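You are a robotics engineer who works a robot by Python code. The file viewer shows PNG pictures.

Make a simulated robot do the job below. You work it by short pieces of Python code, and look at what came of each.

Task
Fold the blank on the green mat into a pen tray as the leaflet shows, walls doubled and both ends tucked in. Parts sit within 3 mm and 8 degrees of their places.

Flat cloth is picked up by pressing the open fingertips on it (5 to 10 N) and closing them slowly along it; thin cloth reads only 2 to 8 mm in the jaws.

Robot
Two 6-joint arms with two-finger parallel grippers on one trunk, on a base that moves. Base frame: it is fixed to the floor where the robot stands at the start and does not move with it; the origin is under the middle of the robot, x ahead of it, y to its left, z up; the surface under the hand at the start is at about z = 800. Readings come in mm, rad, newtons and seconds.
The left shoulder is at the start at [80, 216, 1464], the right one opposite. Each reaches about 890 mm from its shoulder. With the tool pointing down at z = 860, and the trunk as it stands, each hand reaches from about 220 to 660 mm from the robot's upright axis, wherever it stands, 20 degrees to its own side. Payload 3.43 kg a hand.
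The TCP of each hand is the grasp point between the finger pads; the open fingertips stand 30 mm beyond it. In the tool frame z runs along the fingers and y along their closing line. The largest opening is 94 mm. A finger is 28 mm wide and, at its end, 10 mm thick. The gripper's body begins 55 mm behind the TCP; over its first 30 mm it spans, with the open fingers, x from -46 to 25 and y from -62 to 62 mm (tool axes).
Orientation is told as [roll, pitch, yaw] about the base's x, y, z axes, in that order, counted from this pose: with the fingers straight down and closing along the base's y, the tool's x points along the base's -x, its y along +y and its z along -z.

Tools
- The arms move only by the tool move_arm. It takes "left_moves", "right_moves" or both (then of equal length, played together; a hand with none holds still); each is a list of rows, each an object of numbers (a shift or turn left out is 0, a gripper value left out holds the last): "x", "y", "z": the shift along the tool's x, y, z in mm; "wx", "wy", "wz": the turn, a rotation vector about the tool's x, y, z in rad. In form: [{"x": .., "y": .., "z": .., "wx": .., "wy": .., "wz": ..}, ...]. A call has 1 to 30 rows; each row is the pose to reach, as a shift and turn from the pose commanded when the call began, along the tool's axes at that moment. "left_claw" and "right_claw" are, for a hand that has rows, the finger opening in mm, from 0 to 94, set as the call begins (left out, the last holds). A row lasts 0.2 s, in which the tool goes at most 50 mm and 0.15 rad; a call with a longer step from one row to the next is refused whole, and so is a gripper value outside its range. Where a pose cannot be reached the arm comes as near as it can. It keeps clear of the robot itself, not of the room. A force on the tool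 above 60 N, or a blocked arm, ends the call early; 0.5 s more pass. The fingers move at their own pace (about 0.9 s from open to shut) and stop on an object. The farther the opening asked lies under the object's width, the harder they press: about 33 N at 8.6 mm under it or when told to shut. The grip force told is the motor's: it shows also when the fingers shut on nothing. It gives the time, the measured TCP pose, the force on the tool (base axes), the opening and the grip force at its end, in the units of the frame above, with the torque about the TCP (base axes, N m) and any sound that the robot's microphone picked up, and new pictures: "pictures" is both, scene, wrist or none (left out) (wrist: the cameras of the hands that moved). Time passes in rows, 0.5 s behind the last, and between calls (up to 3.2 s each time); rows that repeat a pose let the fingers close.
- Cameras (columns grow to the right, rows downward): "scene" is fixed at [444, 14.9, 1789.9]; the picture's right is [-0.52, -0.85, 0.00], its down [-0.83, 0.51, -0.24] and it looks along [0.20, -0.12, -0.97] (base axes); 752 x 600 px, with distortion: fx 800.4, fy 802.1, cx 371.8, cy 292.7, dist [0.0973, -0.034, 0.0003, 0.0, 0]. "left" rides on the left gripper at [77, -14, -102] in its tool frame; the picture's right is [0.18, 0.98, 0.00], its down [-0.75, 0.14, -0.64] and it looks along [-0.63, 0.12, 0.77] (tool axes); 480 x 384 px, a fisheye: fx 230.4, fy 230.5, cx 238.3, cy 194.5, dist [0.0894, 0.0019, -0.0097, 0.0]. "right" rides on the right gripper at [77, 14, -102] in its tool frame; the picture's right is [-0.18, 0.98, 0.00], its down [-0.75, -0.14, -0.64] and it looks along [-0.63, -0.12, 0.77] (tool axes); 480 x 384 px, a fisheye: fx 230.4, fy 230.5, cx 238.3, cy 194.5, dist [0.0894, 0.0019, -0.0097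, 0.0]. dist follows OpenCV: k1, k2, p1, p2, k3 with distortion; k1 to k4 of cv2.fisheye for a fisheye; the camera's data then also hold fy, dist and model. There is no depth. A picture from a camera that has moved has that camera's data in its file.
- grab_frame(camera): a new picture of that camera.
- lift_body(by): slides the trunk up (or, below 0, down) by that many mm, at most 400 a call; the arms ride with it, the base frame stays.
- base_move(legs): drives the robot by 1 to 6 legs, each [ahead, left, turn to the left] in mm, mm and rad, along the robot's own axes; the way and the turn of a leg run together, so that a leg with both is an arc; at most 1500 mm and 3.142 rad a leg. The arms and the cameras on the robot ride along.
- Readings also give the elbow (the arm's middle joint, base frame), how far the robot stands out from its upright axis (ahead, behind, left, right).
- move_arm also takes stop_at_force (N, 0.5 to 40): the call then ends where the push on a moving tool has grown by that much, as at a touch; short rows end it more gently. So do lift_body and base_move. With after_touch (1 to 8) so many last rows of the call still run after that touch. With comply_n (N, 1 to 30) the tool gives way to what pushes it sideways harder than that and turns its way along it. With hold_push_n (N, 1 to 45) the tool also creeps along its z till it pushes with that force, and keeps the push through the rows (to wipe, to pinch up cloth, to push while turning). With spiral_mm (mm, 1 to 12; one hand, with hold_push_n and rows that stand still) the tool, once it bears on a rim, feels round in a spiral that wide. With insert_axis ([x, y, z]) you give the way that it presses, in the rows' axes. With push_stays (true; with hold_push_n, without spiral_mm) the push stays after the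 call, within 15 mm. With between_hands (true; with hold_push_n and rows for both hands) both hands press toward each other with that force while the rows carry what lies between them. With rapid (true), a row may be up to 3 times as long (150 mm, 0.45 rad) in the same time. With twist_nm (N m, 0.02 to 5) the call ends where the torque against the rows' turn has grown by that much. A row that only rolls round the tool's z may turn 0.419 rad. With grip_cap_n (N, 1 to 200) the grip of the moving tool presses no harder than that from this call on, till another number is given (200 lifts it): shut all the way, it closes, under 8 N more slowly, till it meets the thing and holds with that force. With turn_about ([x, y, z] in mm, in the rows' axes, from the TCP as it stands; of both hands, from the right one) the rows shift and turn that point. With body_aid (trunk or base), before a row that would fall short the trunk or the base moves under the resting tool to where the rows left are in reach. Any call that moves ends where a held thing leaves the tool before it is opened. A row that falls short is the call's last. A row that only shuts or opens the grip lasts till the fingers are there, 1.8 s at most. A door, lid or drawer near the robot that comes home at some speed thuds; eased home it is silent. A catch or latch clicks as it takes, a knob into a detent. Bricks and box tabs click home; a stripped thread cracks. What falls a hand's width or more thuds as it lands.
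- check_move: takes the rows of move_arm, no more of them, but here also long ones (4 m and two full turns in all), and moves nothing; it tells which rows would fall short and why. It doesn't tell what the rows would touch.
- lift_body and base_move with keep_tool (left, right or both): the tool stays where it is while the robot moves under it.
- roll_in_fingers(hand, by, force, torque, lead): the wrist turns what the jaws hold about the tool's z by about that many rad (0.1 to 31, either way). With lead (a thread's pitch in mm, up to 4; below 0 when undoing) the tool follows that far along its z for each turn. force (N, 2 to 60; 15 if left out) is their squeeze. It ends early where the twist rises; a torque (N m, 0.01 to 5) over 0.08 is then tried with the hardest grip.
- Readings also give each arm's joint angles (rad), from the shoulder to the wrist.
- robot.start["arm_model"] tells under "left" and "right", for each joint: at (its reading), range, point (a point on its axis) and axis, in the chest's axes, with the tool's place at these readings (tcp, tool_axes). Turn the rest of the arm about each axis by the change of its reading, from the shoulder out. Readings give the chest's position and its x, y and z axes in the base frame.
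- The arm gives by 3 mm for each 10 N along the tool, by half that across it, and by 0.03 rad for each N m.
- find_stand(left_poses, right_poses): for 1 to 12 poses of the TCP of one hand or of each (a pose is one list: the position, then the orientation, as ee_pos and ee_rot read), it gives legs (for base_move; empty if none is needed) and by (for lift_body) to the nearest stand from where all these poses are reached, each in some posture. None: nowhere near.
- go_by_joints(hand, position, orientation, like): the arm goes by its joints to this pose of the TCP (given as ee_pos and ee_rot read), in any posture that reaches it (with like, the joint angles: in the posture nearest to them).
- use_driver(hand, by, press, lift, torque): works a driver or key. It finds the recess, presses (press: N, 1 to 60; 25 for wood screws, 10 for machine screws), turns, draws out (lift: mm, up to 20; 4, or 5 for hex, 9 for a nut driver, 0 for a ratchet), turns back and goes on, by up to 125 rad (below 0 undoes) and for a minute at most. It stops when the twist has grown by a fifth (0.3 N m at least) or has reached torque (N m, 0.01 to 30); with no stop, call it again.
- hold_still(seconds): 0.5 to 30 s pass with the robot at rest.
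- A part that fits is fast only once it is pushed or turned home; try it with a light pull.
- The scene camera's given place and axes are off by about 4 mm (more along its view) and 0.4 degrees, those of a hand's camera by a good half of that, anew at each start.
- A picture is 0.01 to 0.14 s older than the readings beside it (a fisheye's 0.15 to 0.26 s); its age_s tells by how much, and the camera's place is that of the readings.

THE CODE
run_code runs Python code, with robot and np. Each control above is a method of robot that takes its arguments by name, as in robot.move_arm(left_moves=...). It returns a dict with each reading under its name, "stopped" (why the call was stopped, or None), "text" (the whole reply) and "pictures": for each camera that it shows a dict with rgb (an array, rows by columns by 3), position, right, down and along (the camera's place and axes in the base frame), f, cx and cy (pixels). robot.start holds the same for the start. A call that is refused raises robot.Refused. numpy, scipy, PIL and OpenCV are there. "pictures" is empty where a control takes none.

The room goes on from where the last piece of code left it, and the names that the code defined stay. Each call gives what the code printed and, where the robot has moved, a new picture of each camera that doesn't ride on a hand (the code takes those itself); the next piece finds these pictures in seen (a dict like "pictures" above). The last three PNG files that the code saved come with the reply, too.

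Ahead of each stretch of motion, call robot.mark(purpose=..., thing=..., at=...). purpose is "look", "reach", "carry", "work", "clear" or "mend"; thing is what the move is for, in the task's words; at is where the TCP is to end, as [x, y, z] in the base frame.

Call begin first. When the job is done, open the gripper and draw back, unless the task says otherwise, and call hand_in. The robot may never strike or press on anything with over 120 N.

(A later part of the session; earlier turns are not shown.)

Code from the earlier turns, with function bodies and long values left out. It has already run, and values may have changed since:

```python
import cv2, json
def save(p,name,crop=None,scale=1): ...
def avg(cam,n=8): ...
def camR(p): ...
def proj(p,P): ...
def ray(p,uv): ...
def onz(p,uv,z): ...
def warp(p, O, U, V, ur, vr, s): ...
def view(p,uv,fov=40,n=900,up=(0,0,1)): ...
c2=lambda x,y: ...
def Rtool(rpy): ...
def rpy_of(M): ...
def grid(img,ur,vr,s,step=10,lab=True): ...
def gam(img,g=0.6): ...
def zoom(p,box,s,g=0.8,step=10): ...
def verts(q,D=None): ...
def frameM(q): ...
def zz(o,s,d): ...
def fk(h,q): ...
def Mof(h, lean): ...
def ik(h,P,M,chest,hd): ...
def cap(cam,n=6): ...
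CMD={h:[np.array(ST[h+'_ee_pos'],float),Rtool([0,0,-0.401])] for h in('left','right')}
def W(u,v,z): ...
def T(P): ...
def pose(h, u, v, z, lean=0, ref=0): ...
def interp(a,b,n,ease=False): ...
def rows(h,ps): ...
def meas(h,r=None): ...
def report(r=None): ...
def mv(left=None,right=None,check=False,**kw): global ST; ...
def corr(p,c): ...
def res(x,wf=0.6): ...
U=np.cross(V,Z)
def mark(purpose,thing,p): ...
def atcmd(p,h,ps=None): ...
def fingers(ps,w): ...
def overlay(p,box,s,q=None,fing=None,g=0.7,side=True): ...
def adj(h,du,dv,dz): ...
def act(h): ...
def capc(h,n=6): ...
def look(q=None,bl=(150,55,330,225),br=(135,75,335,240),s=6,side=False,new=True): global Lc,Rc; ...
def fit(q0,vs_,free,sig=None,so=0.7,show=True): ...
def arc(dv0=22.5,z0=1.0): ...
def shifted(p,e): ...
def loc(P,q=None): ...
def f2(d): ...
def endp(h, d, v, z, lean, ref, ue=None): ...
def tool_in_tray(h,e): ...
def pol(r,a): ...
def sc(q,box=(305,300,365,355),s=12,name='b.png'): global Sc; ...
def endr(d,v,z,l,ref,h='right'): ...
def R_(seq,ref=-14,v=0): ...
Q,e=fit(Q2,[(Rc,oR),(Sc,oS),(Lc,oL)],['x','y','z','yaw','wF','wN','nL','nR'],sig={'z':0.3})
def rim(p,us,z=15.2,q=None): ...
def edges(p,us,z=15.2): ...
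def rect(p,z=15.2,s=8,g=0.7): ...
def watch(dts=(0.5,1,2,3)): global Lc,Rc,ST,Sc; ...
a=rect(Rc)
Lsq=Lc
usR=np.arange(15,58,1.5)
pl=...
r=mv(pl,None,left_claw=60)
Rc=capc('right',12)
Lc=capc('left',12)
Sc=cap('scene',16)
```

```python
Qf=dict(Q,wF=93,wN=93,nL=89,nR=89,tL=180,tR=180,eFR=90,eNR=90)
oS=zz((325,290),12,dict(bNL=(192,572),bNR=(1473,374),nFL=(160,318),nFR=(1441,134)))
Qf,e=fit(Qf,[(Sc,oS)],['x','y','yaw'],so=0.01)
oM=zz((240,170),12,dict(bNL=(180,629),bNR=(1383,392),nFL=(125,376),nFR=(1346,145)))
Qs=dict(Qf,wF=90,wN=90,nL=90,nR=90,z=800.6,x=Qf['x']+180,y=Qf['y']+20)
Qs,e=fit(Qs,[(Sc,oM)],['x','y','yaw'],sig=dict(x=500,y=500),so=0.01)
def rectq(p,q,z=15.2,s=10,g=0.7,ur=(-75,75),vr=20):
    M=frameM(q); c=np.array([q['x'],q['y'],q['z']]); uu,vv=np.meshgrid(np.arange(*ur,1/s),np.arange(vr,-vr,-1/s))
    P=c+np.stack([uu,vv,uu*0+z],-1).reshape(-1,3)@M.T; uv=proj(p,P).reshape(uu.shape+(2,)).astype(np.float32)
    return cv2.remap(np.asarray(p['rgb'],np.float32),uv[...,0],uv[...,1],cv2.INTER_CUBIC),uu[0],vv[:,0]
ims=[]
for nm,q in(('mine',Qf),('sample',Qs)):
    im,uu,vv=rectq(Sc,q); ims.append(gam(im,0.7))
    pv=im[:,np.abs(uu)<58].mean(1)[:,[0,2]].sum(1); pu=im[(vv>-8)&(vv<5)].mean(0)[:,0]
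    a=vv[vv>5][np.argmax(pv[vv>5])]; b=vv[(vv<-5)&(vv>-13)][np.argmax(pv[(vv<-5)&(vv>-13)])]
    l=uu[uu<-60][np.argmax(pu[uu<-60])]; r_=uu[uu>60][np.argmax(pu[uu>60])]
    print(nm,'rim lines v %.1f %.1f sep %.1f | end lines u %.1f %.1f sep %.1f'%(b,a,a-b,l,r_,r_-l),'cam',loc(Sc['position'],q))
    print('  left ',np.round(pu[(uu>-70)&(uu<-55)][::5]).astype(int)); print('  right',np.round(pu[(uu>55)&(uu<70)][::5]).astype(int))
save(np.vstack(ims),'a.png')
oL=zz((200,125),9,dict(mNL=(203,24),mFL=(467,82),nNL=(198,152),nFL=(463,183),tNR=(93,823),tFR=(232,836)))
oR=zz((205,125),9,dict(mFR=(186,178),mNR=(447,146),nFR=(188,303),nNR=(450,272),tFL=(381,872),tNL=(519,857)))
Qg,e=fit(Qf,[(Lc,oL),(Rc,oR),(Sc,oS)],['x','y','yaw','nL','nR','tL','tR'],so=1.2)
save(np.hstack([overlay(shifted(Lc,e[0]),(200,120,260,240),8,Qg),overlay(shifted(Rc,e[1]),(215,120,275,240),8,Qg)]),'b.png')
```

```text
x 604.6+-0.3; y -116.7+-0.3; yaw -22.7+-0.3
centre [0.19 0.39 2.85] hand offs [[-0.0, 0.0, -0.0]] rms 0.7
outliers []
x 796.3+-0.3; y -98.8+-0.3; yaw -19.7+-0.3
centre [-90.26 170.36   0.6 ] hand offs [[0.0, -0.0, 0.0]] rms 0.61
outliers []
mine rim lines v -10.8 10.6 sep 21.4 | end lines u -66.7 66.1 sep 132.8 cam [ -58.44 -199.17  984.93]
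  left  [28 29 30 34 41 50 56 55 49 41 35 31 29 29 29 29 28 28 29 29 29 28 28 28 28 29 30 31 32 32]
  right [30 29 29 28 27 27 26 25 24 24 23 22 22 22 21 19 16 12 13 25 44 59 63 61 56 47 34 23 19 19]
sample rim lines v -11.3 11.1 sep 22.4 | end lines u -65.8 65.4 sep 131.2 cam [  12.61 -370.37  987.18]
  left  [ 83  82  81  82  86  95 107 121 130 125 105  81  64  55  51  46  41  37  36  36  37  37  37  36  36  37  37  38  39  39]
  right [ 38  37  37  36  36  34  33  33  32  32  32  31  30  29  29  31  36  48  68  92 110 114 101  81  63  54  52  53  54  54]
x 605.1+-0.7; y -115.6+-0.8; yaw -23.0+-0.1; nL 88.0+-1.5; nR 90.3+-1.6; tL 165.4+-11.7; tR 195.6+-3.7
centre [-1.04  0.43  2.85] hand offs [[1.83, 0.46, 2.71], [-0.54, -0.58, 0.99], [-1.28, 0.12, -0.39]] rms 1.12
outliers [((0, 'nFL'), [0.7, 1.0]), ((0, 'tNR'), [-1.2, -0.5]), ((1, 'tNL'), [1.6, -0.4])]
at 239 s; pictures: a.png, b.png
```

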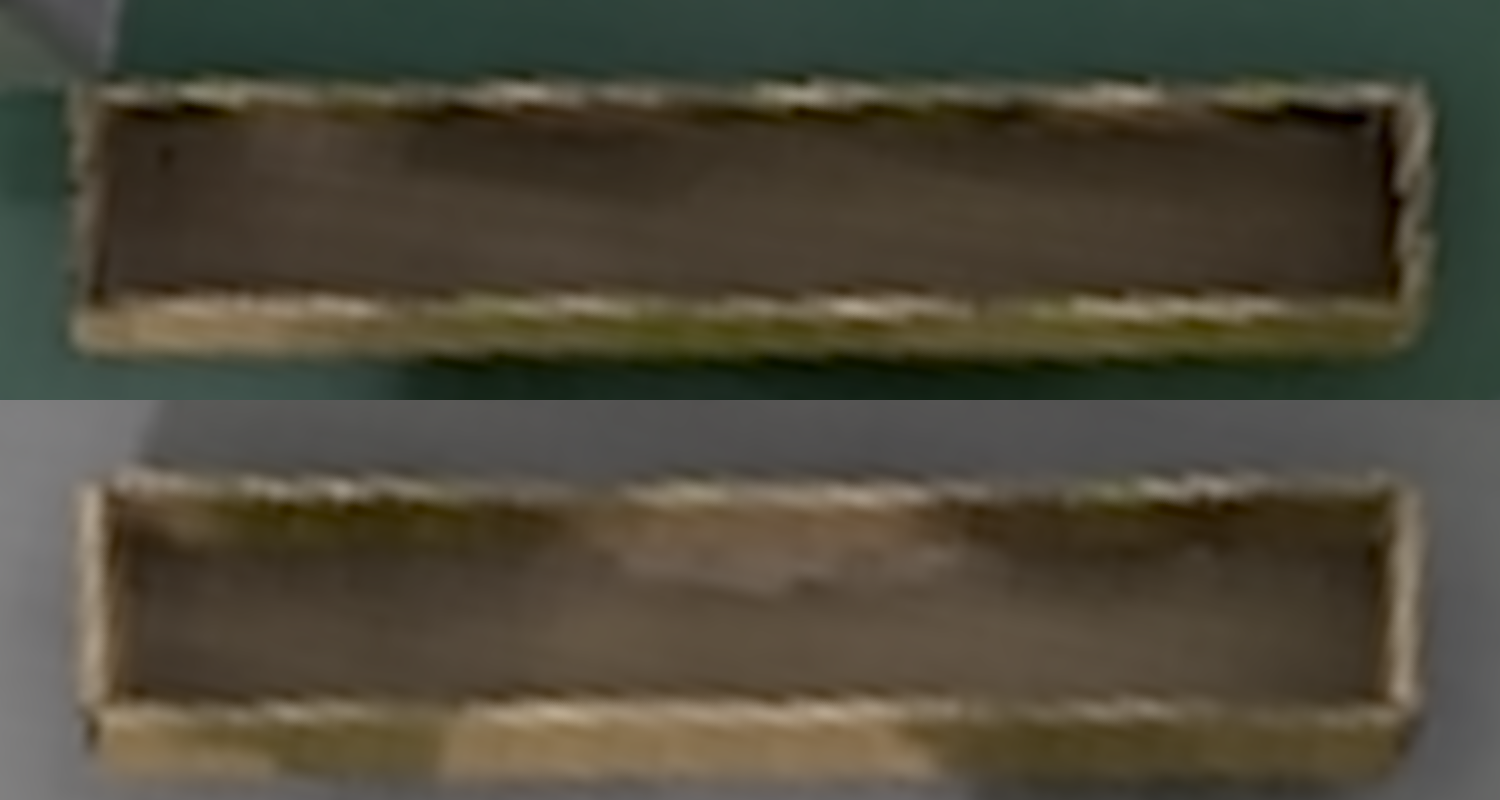

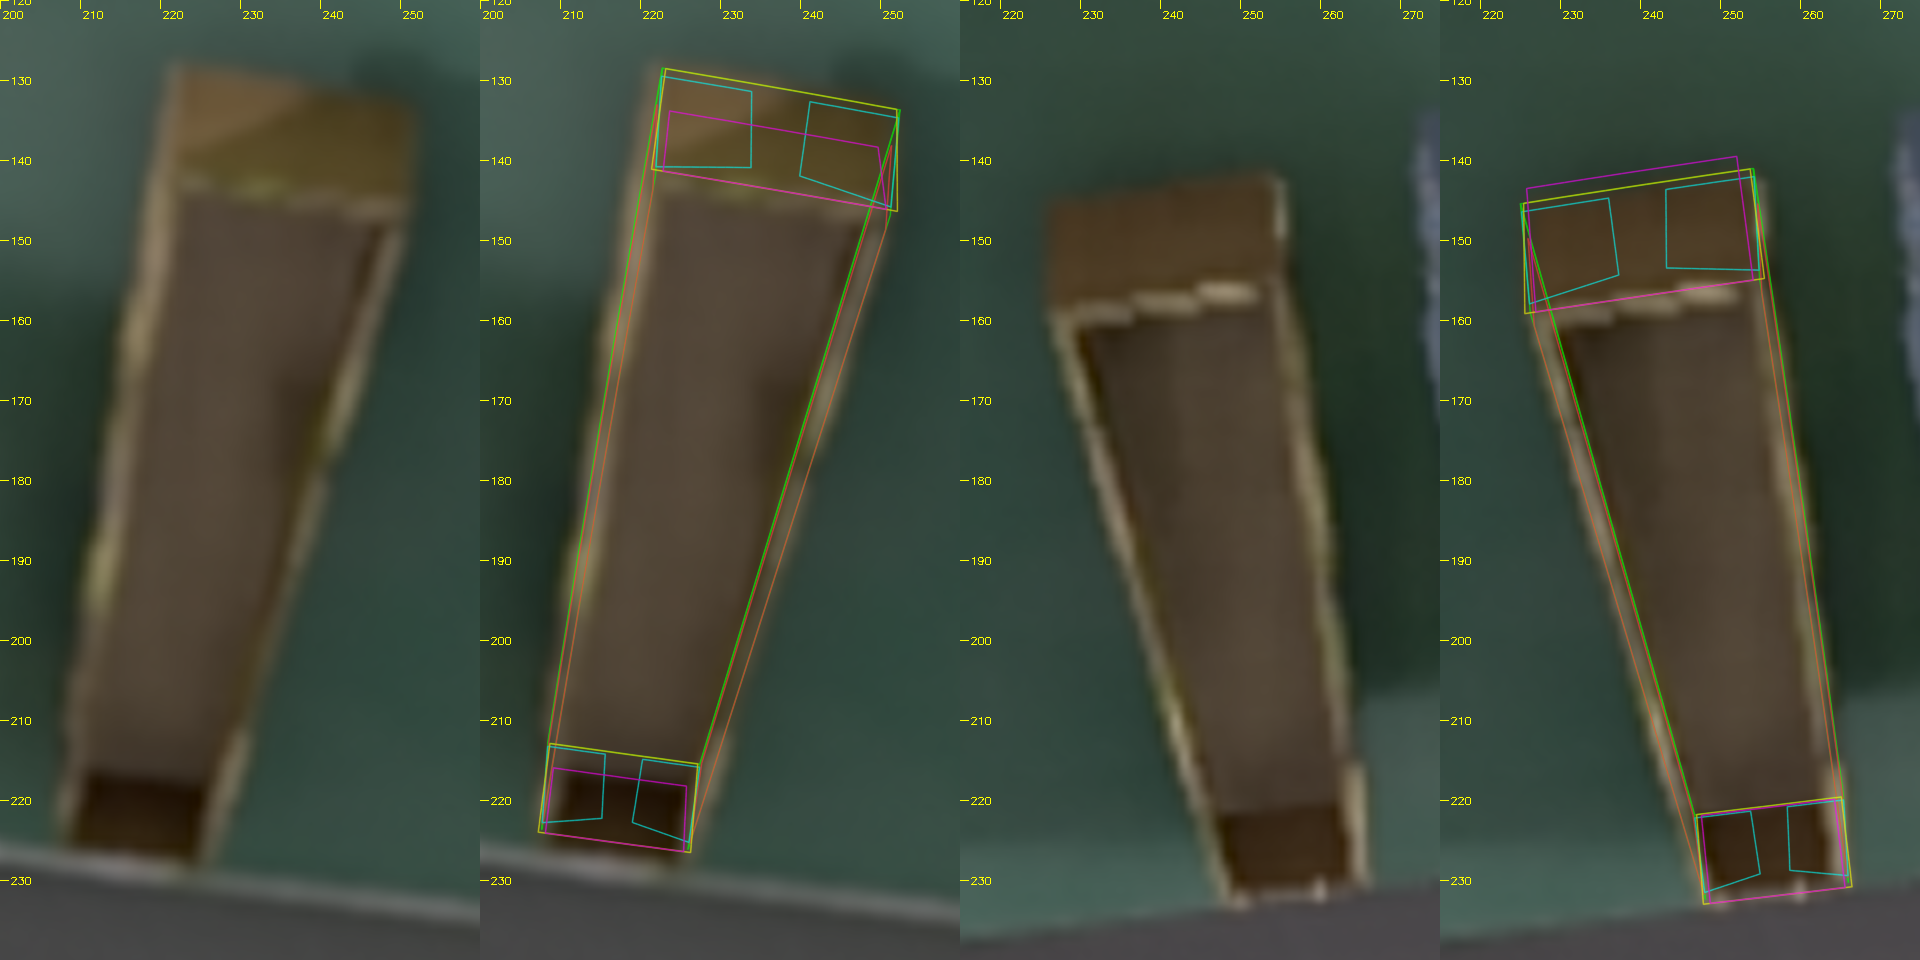

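```python
Sc=cap('scene',40); np.set_printoptions(linewidth=220)
ims=[]
for nm,q in(('mine',Qf),('sample',Qs)):
    im,uu,vv=rectq(Sc,q); pu=im[(vv>-8)&(vv<5)].mean(0)
    for side,m in(('L',(uu>=-70)&(uu<-57)),('R',(uu>=57)&(uu<70))):
        print(nm,side,'u',np.round(uu[m][::5],1))
        for k in range(3): print('    ','RGB'[k],np.round(pu[m,k][::5]).astype(int))
    a,_,_=rectq(Sc,q,s=24,ur=(-72,-50),vr=17); b,_,_=rectq(Sc,q,s=24,ur=(50,72),vr=17)
    ims.append(np.clip(np.hstack([a,b])*(4 if nm=='mine' else 3),0,255).astype(np.uint8))
save(np.vstack(ims),'a.png')
for nm,p in(('L',Lc),('R',Rc)):
    im,uu,vv=rectq(p,Qf,ur=(-85,85)); pu=im[(vv>-6)&(vv<4)].mean(0); m=(uu>25) if nm=='L' else (uu<-25)
    print(nm,'cam',loc(p['position'],Qf)); print(np.round(uu[m][::15],0).astype(int)); print(np.round(pu[m,0][::15]).astype(int)); print(np.round(pu[m,2][::15]).astype(int))
```

```text
mine L u [-69.9 -69.4 -68.9 -68.4 -67.9 -67.4 -66.9 -66.4 -65.9 -65.4 -64.9 -64.4 -63.9 -63.4 -62.9 -62.4 -61.9 -61.4 -60.9 -60.4 -59.9 -59.4 -58.9 -58.4 -57.9 -57.4]
     R [28 29 30 34 42 50 56 55 49 41 35 31 30 29 29 28 28 28 29 29 29 28 28 28 28 29]
     G [41 40 39 40 44 49 52 49 42 33 27 23 22 22 22 22 21 22 22 22 22 22 21 21 21 22]
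     B [33 32 31 31 34 38 41 38 31 23 18 15 14 15 15 15 15 15 15 15 15 15 14 14 14 15]
mine R u [57.1 57.6 58.1 58.6 59.1 59.6 60.1 60.6 61.1 61.6 62.1 62.6 63.1 63.6 64.1 64.6 65.1 65.6 66.1 66.6 67.1 67.6 68.1 68.6 69.1 69.6]
     R [27 27 26 25 24 24 23 22 22 22 21 19 15 12 13 25 44 59 63 61 56 47 34 23 19 19]
     G [21 20 20 19 19 18 17 17 17 16 15 13  9  5  6 18 37 52 57 56 53 47 37 29 27 29]
     B [13 13 12 12 11 11 10 10 10 10  9  6  3 -1 -1  9 25 38 43 41 39 35 26 19 18 20]
sample L u [-69.9 -69.4 -68.9 -68.4 -67.9 -67.4 -66.9 -66.4 -65.9 -65.4 -64.9 -64.4 -63.9 -63.4 -62.9 -62.4 -61.9 -61.4 -60.9 -60.4 -59.9 -59.4 -58.9 -58.4 -57.9 -57.4]
     R [ 83  82  81  82  87  95 107 121 130 125 105  81  64  55  50  46  41  37  36  36  37  37  37  36  36  37]
     G [ 81  80  78  77  79  85  95 107 114 108  88  64  48  40  37  33  29  27  26  27  28  29  29  28  28  28]
     B [82 79 76 72 71 74 80 89 93 86 66 44 29 23 22 20 18 16 17 18 20 21 20 20 20 20]
sample R u [57.1 57.6 58.1 58.6 59.1 59.6 60.1 60.6 61.1 61.6 62.1 62.6 63.1 63.6 64.1 64.6 65.1 65.6 66.1 66.6 67.1 67.6 68.1 68.6 69.1 69.6]
     R [ 35  34  33  33  32  32  32  31  30  29  29  31  36  48  68  92 110 114 101  81  63  54  52  53  54  54]
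     G [ 28  27  26  26  26  25  25  24  23  21  20  21  26  37  55  78  97 101  89  71  55  48  48  51  53  54]
     B [19 18 17 17 17 17 16 15 14 12 10  9 12 20 37 58 77 81 72 56 44 41 44 48 52 54]
L cam [-185.75  -14.56  142.21]
[25 27 28 30 31 33 34 36 37 39 40 42 43 45 46 48 49 51 52 54 55 57 58 60 61 63 64 66 67 69 70 72 73 75 76 78 79 81 82 84]
[41 40 38 37 36 36 35 34 31 25 19 15 14 14 15 16 18 19 20 21 23 24 24 25 28 37 51 66 77 80 74 63 51 40 35 34 35 36 37 38]
[23 22 21 20 20 20 20 19 17 12  6  3  1  2  2  3  3  3  4  4  4  5  5  5  9 19 36 54 68 73 70 61 49 40 35 34 35 36 37 38]
R cam [191.26 -14.08 139.55]
[-85 -84 -82 -81 -79 -78 -76 -75 -73 -72 -70 -69 -67 -66 -64 -63 -61 -60 -58 -57 -55 -54 -52 -51 -49 -48 -46 -45 -43 -42 -40 -39 -37 -36 -34 -33 -31 -30 -28 -27 -25]
[44 44 44 44 45 45 44 43 43 45 54 66 70 64 54 43 36 33 33 33 33 31 31 31 30 30 30 29 28 28 28 31 36 38 39 39 39 39 39 40 41]
[44 44 44 44 44 44 43 42 40 40 45 53 53 44 31 19 11  8  9  9  9  9  9  9  9  9  8  8  8  7  8 12 17 20 21 21 21 21 21 22 23]
at 239 s; pictures: a.png
```

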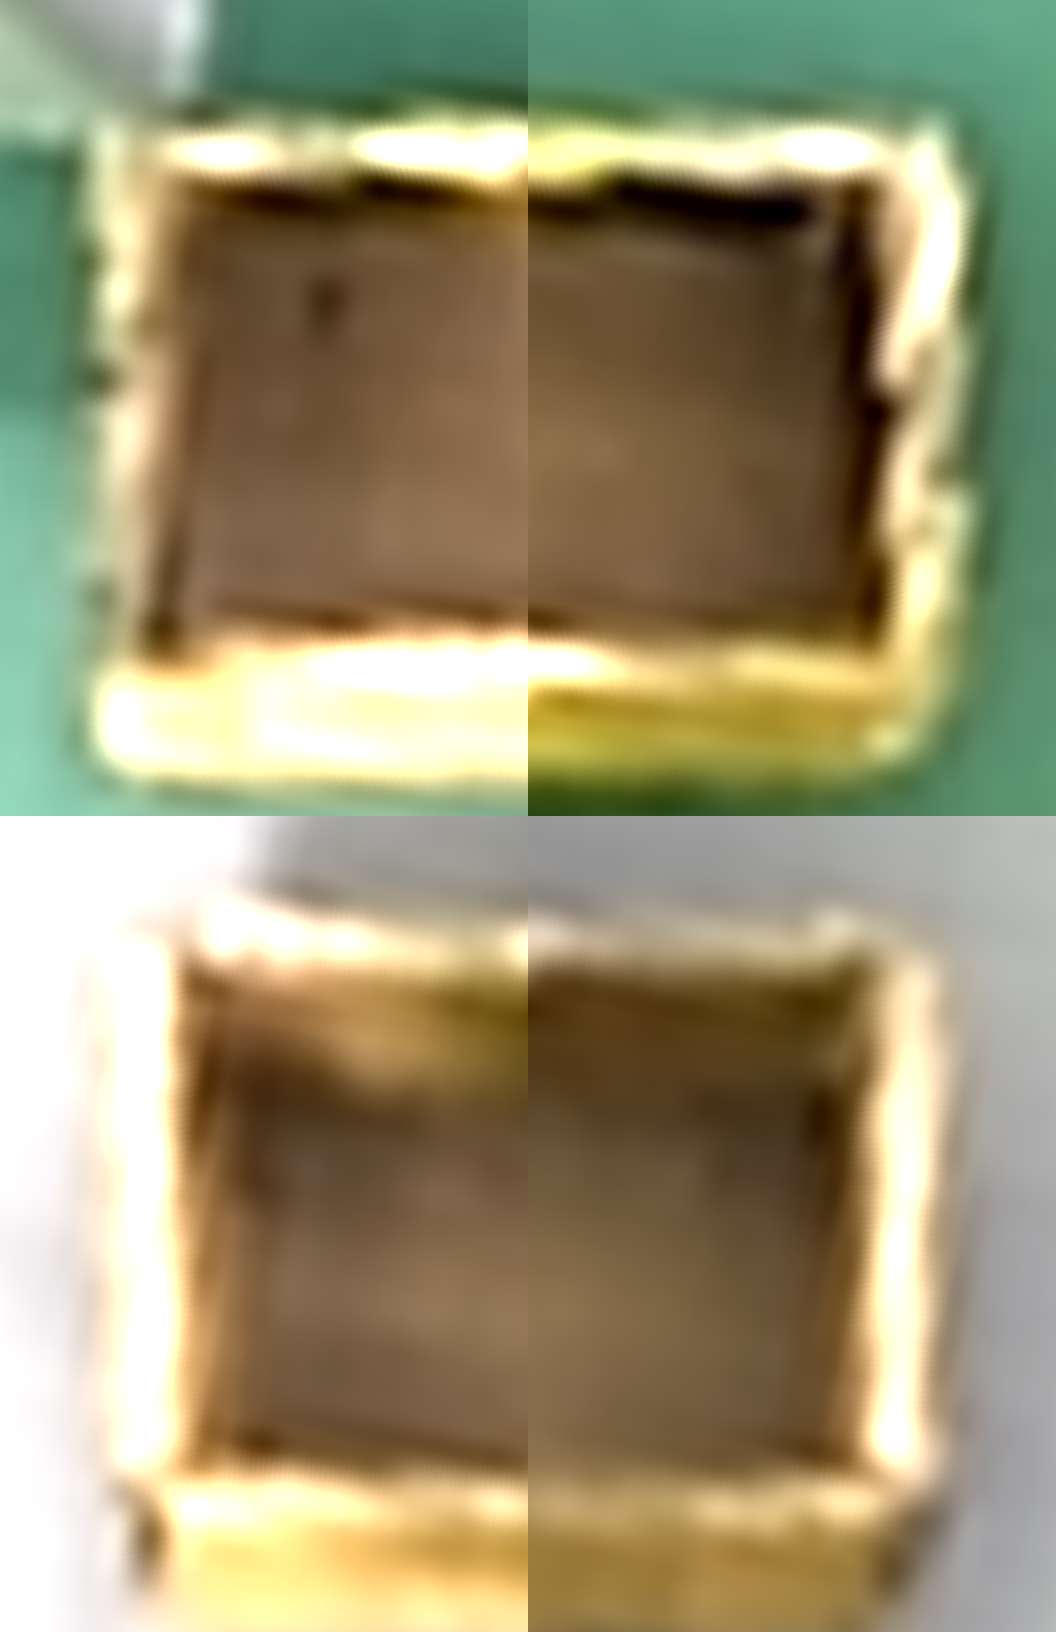

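```python
Sbefore=Sc; Qb=dict(Qf)
UE={'left':-67.3,'right':67.2}; VE={'left':0.6,'right':0.3}; ZF={'left':3.0,'right':2.7}
pl=[endp('left',d,0,z,l,-14) for d,z,l in[(4,38,13.5),(5,30,11),(5.5,21,8),(5.5,12,5.5),(5,5.5,3.8),(4,2.2,3),(3,1.5,3)]]
pr=[endp('right',d,0,z,l,-14) for d,z,l in[(4.5,34,13.5),(5.2,27,11),(5.5,19,8),(5.5,11,5.5),(5,5,3.8),(4,2.2,3),(3,1.5,3)]]
mv(pl,pr,check=True)
mark('reach','end walls of the pen tray',pl[-1]); r=mv(pl,pr,left_claw=13,right_claw=13)
Q=dict(Qf,nL=87,nR=87)
Rc=capc('right'); Lc=capc('left'); f=fingers(act('left'),13)+fingers(act('right'),13)
save(np.hstack([overlay(Lc,(200,130,270,235),6.5,Q,f),overlay(Rc,(205,130,275,235),6.5,Q,f)]),'a.png')
```

```text
every row is in reach
t 241.0 stopped None {"left joints allow a turn about the tool's z of": [1.396, -4.538], "right joints allow a turn about the tool's z of": [4.014, -1.745]}
  left tip [-85.04   1.98   3.33] err [-0.76  1.38 -0.43] rot [-0.11  0.31 -0.29] F [ 0.07  0.35 -0.4 ] w 13.6 g 0.0
  right tip [83.8   0.04  3.05] err [-0.38 -0.26 -0.42] rot [ 0.    0.15 -0.09] F [ 0.52 -0.21  0.9 ] w 12.7 g 0.1
at 241 s; pictures: scene, a.png
```

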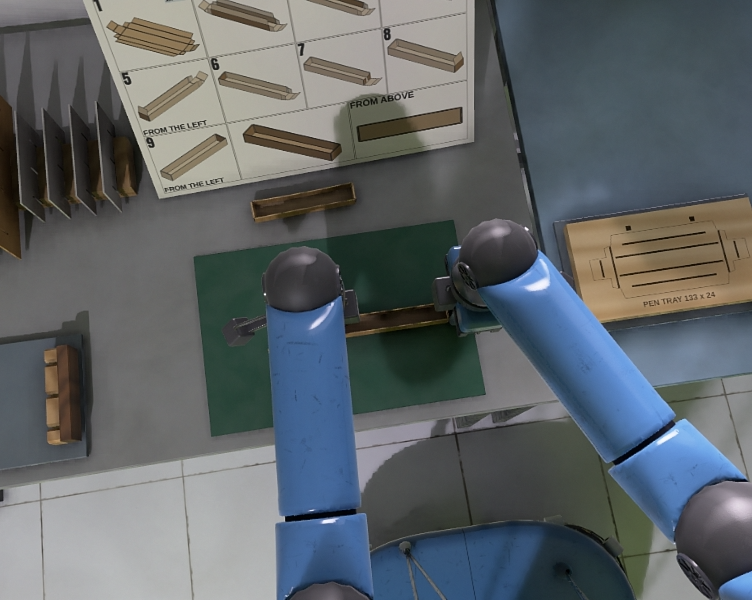

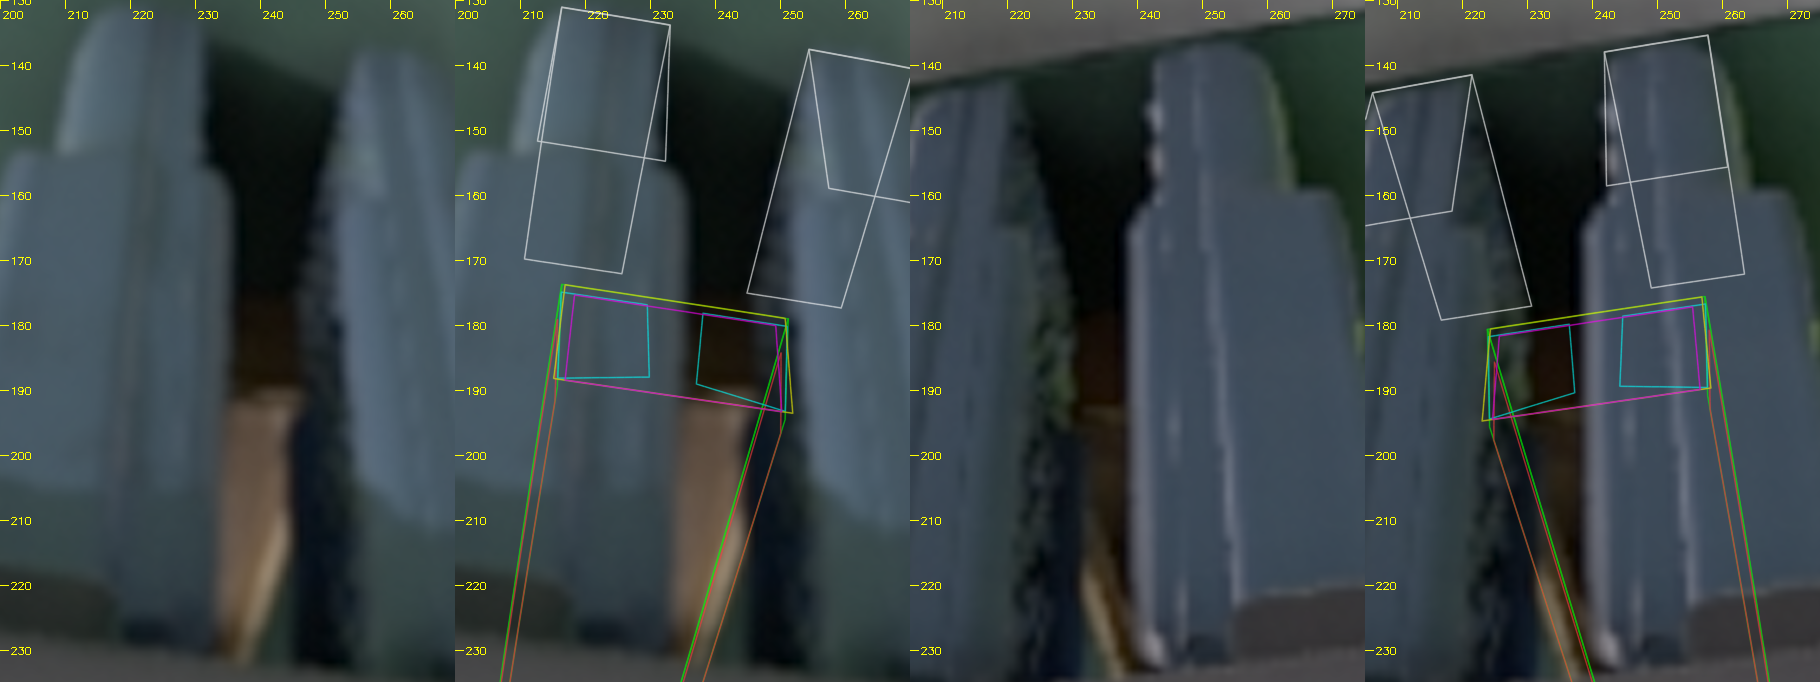

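```python
def both(ds,l=3,z=1.5): return [endp('left',d,0,z,l,-14) for d in ds],[endp('right',d,0,z,l,-14) for d in ds]
pl,pr=both([2,1.1,0.4,-0.2,-0.7,-1.0,-1.0,-1.0])
mark('work','end walls of the pen tray',pl[-1]); r=mv(pl,pr)
print([round(float(np.array(r[h+'_mean force'])@U),2) for h in('left','right')])
Rc=capc('right'); Lc=capc('left'); f=fingers(act('left'),13)+fingers(act('right'),13)
save(np.hstack([overlay(Lc,(220,160,260,215),12,Q,f,g=0.5),overlay(Rc,(215,160,255,215),12,Q,f,g=0.5)]),'a.png')
Sc=cap('scene',10); save(gam(rectq(Sc,Qf)[0],0.7),'b.png')
```

```text
t 242.7 stopped None {'left_mean force': [1.67, 2.95, 1.13], 'right_mean force': [-1.0, -2.05, 1.51], "left joints allow a turn about the tool's z of": [1.396, -4.363], "right joints allow a turn about the tool's z of": [4.014, -1.745]}
  left tip [-83.16   0.29   4.33] err [-2.88 -0.31  0.56] rot [-0.11  0.36 -0.17] F [-2.28 -0.52 -0.3 ] w 13.6 g 0.1
  right tip [81.15 -0.7   3.54] err [ 0.97 -1.    0.07] rot [-0.06 -0.02 -0.08] F [2.71 0.27 1.8 ] w 12.7 g 0.1
[-3.37, 2.28]
at 243 s; pictures: scene, a.png, b.png
```

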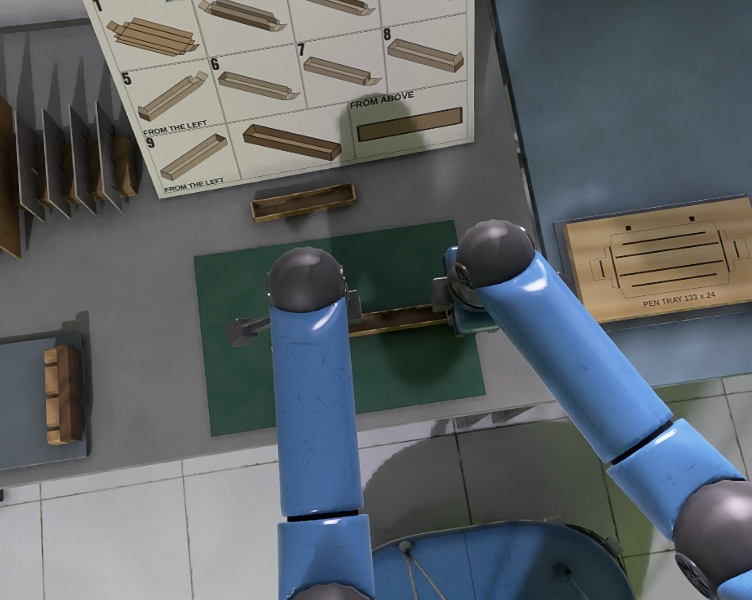

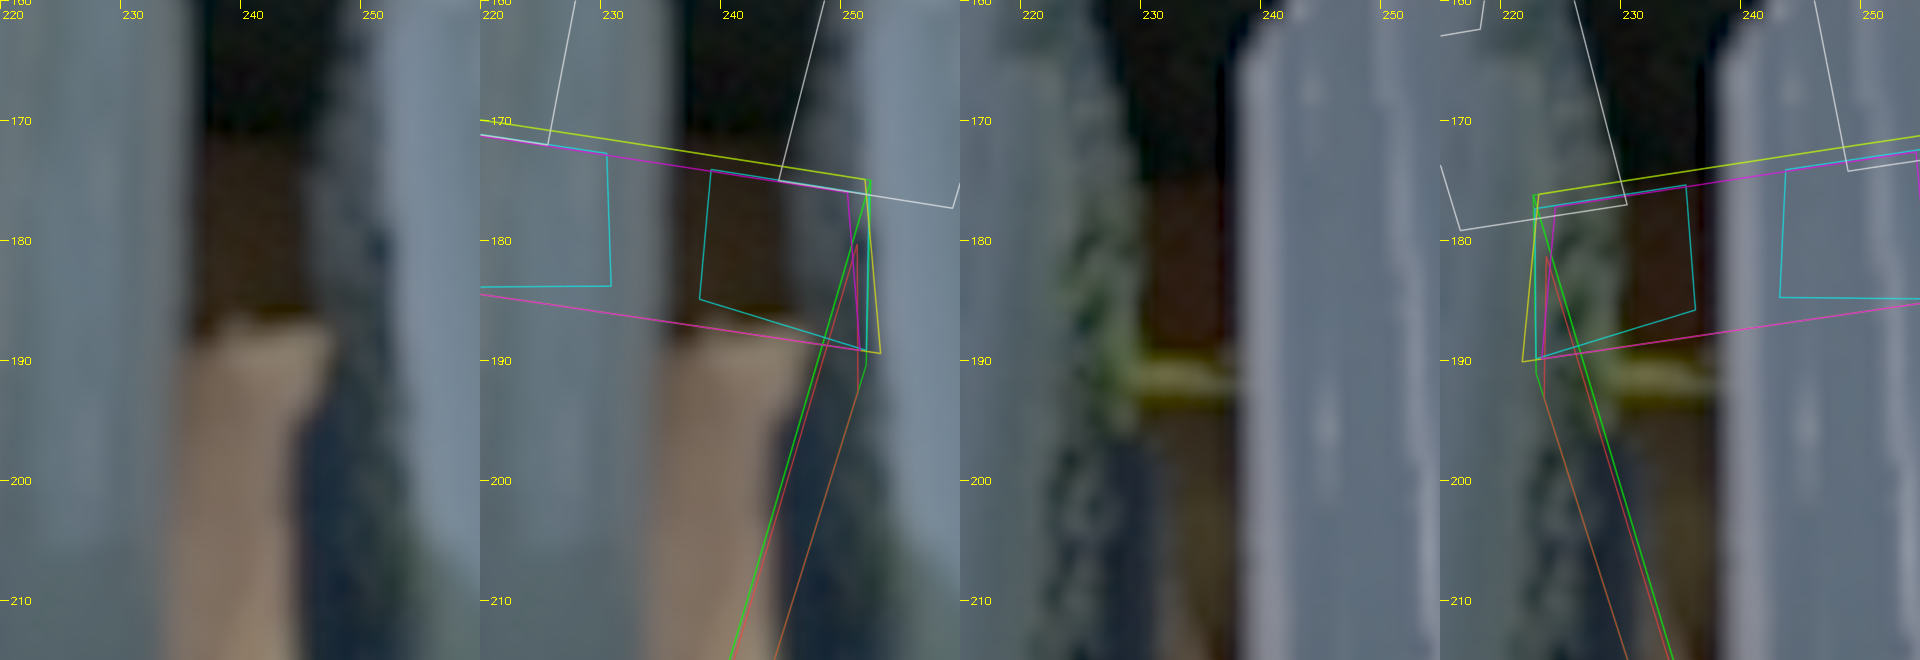

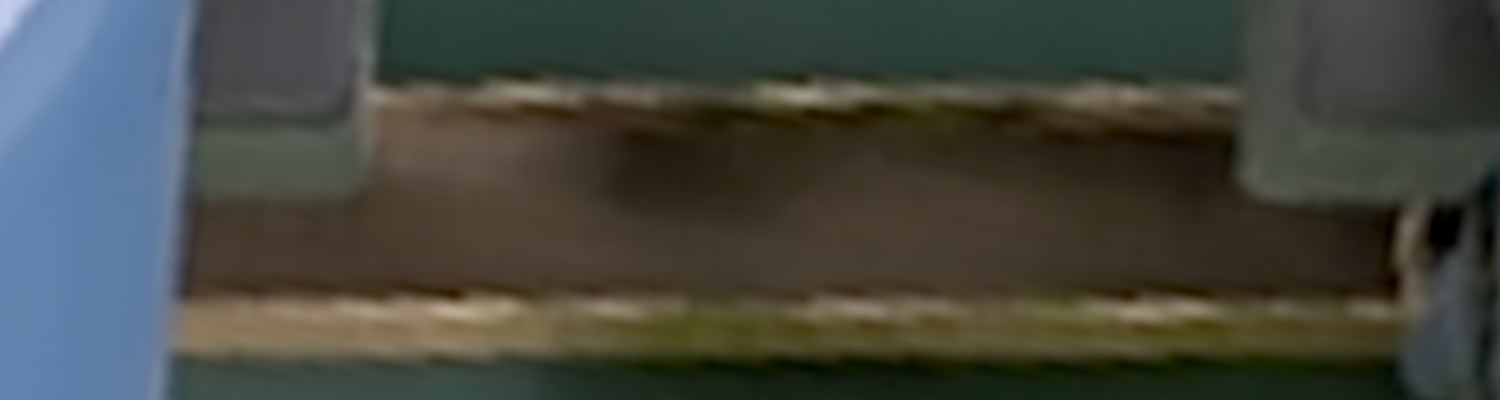

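```python
pl,pr=both([-1.6,-2.2,-2.7,-3.0,-3.0,-3.0,-3.0,-3.0],l=2,z=1.2)
mark('work','end walls of the pen tray',pl[-1]); r=mv(pl,pr)
print([round(float(np.array(r[h+'_mean force'])@U),2) for h in('left','right')])
Q=dict(Qf,nL=90,nR=90)
Rc=capc('right'); Lc=capc('left'); f=fingers(act('left'),13)+fingers(act('right'),13)
save(np.hstack([overlay(Lc,(220,160,260,215),12,Q,f,g=0.5),overlay(Rc,(215,160,255,215),12,Q,f,g=0.5)]),'a.png')
Sc=cap('scene',10); save(gam(rectq(Sc,Qf)[0],0.7),'b.png')
```

```text
t 244.4 stopped None {'left_mean force': [3.05, 8.27, 1.07], 'right_mean force': [-2.76, -7.74, 1.54], "left joints allow a turn about the tool's z of": [1.396, -4.363], "right joints allow a turn about the tool's z of": [4.014, -1.745]}
  left tip [-82.53   1.62   4.51] err [-4.23  1.02  0.8 ] rot [-0.06  0.62 -0.11] F [-9.48 -0.39  0.3 ] w 13.6 g 0.5
  right tip [81.6  -0.87  3.21] err [ 3.4  -1.17 -0.2 ] rot [-0.17 -0.4  -0.14] F [ 8.02 -0.    1.8 ] w 12.7 g 0.4
[-8.81, 8.21]
at 244 s; pictures: scene, a.png, b.png
```

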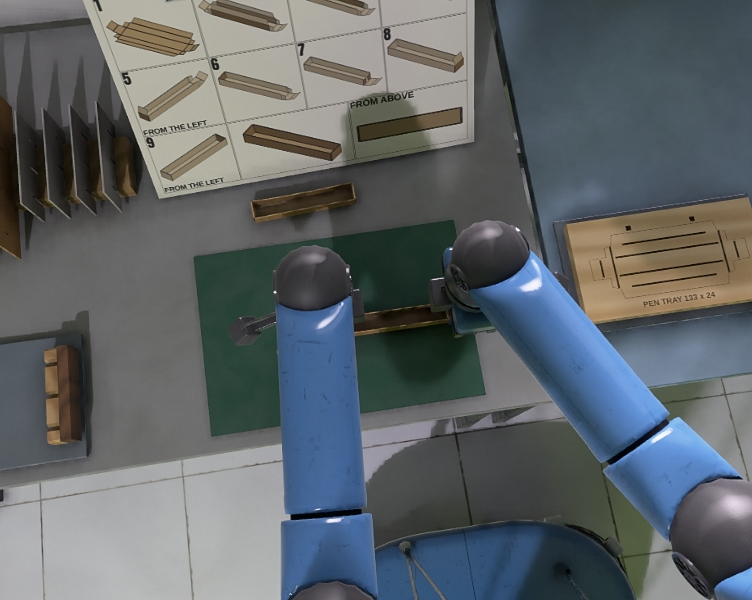

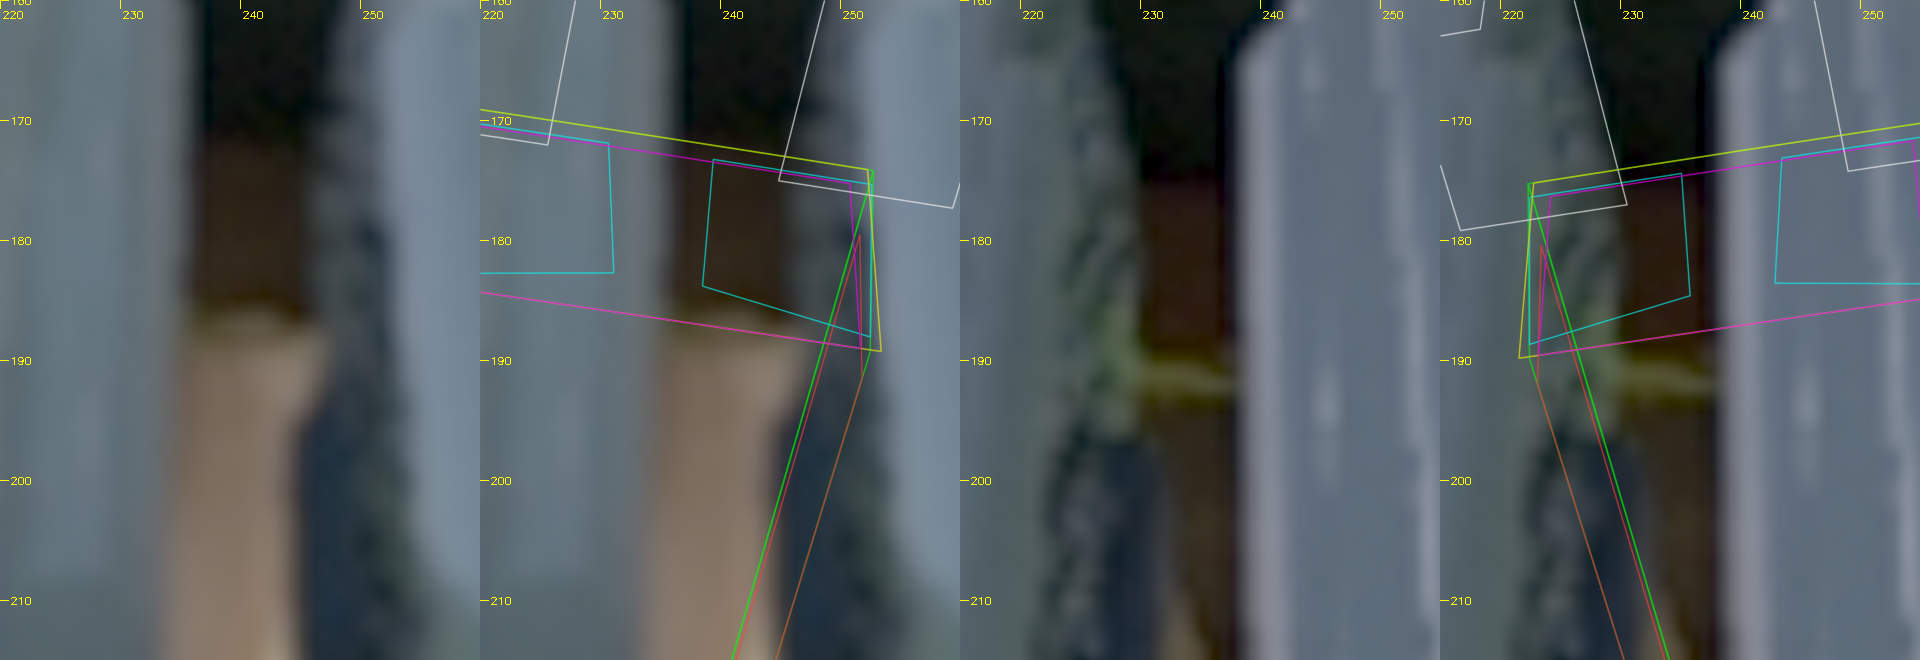

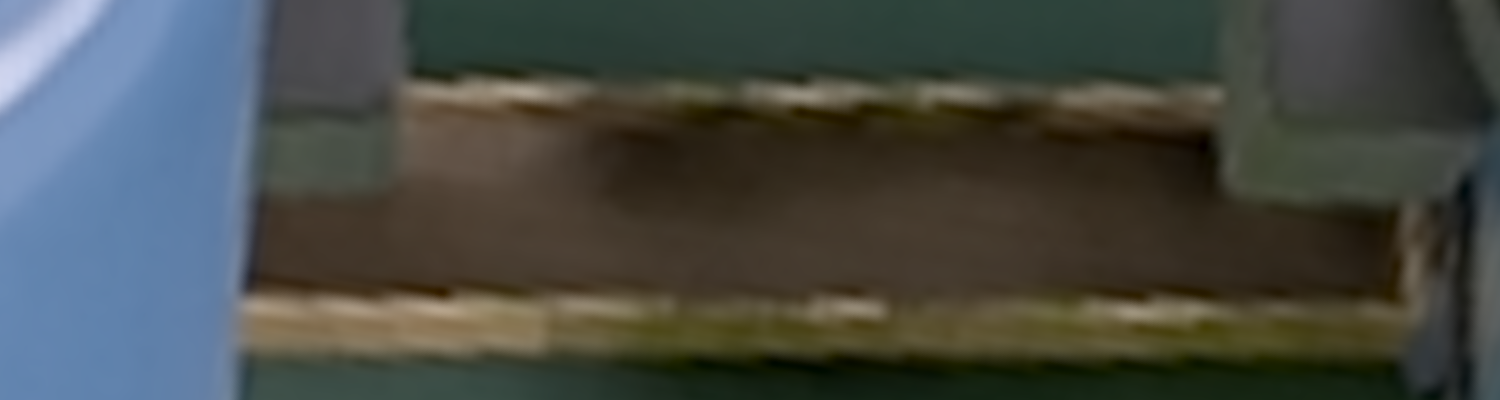

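```python
sq=[(-3.1,1.0,1.3),(-3.3,0.8,0.6),(-3.3,0.8,0.6),(-3.3,0.8,0.6),(-3.3,0.8,0.6)]
pl=[endp('left',d,0,z,l,-14) for d,z,l in sq]; pr=[endp('right',d,0,z,l,-14) for d,z,l in sq]
mark('work','end walls of the pen tray',pl[-1]); r=mv(pl,pr)
sq=[(-2,0.8,0.6),(0,0.9,0.6),(2.5,1.2,0.8),(6,3.5,2),(9,10,4)]
pl=[endp('left',d,0,z,l,-14) for d,z,l in sq]; pr=[endp('right',d,0,z,l,-14) for d,z,l in sq]
sq=[(11,20,7),(12,32,10),(13,44,13),(13,52,15)]
pl2=[endp('left',d,0,z,l,-14) for d,z,l in sq]; pr2=[endp('right',d,0,z,l,-14) for d,z,l in sq]
mark('clear','pen tray',pl2[-1]); r=mv(pl,pr)
if not r['stopped']: r=mv(pl2,pr2,left_claw=60,right_claw=60)
ST=robot.hold_still(seconds=4)
def survey():
    global Sc,Lc,Rc
    Sc=cap('scene',30); ims=[]
    for nm,p,q in(('before',Sbefore,Qb),('mine',Sc,Qf),('sample',Sc,Qs)):
        im,uu,vv=rectq(p,q); ims.append(gam(im,0.7))
        pv=im[:,np.abs(uu)<58].mean(1)[:,[0,2]].sum(1); pu3=im[(vv>-8)&(vv<5)].mean(0); pu=pu3[:,0]
        a=vv[vv>5][np.argmax(pv[vv>5])]; b=vv[(vv<-5)&(vv>-13)][np.argmax(pv[(vv<-5)&(vv>-13)])]
        l=uu[uu<-60][np.argmax(pu[uu<-60])]; r_=uu[uu>60][np.argmax(pu[uu>60])]
        print(nm,'rim lines v %.1f %.1f sep %.1f | end lines u %.1f %.1f sep %.1f'%(b,a,a-b,l,r_,r_-l))
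        for m in((uu>=-70)&(uu<-59),(uu>=59)&(uu<70)):
            for k in(0,2): print('    ','RGB'[k],np.round(pu3[m,k][::5]).astype(int))
    save(np.vstack(ims),'a.png')
    Rc=capc('right',10); Lc=capc('left',10); save(np.hstack([zoom(Lc,(200,110,280,235),8,0.7),zoom(Rc,(205,110,285,235),8,0.7)]),'b.png')
survey()
```

```text
t 245.7 stopped None {'left_mean force': [3.32, 8.17, 1.1], 'right_mean force': [-3.71, -8.44, 2.09], "left joints allow a turn about the tool's z of": [1.396, -4.363], "right joints allow a turn about the tool's z of": [4.014, -1.92]}
  left tip [-82.83   1.65   4.9 ] err [-4.83  1.05  1.25] rot [0.06 0.66 0.06] F [-7.83  0.84  1.  ] w 13.5 g 0.0
  right tip [80.78 -0.55  4.  ] err [ 2.88 -0.85  0.65] rot [-0.   -0.31 -0.43] F [ 9.32 -0.    2.2 ] w 12.7 g 0.1
t 247.2 stopped None {"left joints allow a turn about the tool's z of": [1.396, -4.538], "right joints allow a turn about the tool's z of": [4.014, -1.745]}
  left tip [-91.88   0.96  11.97] err [-1.62  0.36 -0.06] rot [-0.29  0.22 -0.01] F [ 0.39 -0.16  0.5 ] w 13.6 g 0.1
  right tip [89.97 -1.54 10.97] err [-0.2  -1.84 -0.75] rot [-0.06  0.01 -0.31] F [-0.25  0.33 -1.1 ] w 12.7 g 0.1
t 248.7 stopped None {"left joints allow a turn about the tool's z of": [1.396, -4.538], "right joints allow a turn about the tool's z of": [4.189, -1.745]}
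  left tip [-93.8    1.32  52.49] err [0.03 0.72 1.11] rot [-0.    0.27  0.06] F [0.65 0.27 1.  ] w 60.3 g 0.1
  right tip [93.25 -0.28 50.85] err [-0.47 -0.58 -0.23] rot [ 0.11  0.18 -0.06] F [ 0.22 -0.02 -0.3 ] w 59.5 g 0.0
before rim lines v -10.8 10.6 sep 21.4 | end lines u -66.7 66.1 sep 132.8
     R [28 29 30 34 42 50 56 55 49 41 35 31 30 29 29 28 28 28 29 29 29 28]
     B [33 32 31 31 34 38 41 38 31 23 18 15 14 15 15 15 15 15 15 15 15 15]
     R [24 24 23 22 22 22 21 19 15 12 13 25 44 59 63 61 56 47 34 23 19 19]
     B [11 11 10 10 10 10  9  6  3 -1 -1  9 25 38 43 41 39 35 26 19 18 20]
mine rim lines v -10.8 11.1 sep 21.9 | end lines u -66.4 66.2 sep 132.6
     R [35 35 37 44 55 69 82 90 83 64 44 35 34 36 37 37 37 37 37 37 37 37]
     B [43 40 39 41 47 54 63 68 60 41 22 14 15 18 20 20 20 20 20 20 20 20]
     R [30 30 29 29 29 29 28 26 22 18 15 21 38 58 67 64 56 48 40 30 23 21]
     B [16 16 15 15 15 15 14 12  7  2 -1  3 17 36 45 43 38 34 30 25 21 23]
sample rim lines v -11.4 11.0 sep 22.4 | end lines u -65.8 65.5 sep 131.3
     R [ 82  82  81  82  84  89  98 110 118 115  98  77  61  54  49  45  41  37  37  37  38  38]
     B [81 80 77 73 70 70 73 80 84 78 61 41 28 23 22 20 19 18 18 20 22 22]
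     R [ 32  32  32  31  30  29  28  30  34  46  66  91 110 114 101  81  63  54  52  52  53  54]
     B [17 17 17 16 14 12 10  9 10 19 35 58 77 82 72 56 45 41 44 48 52 54]
at 253 s; pictures: scene, a.png, b.png
```

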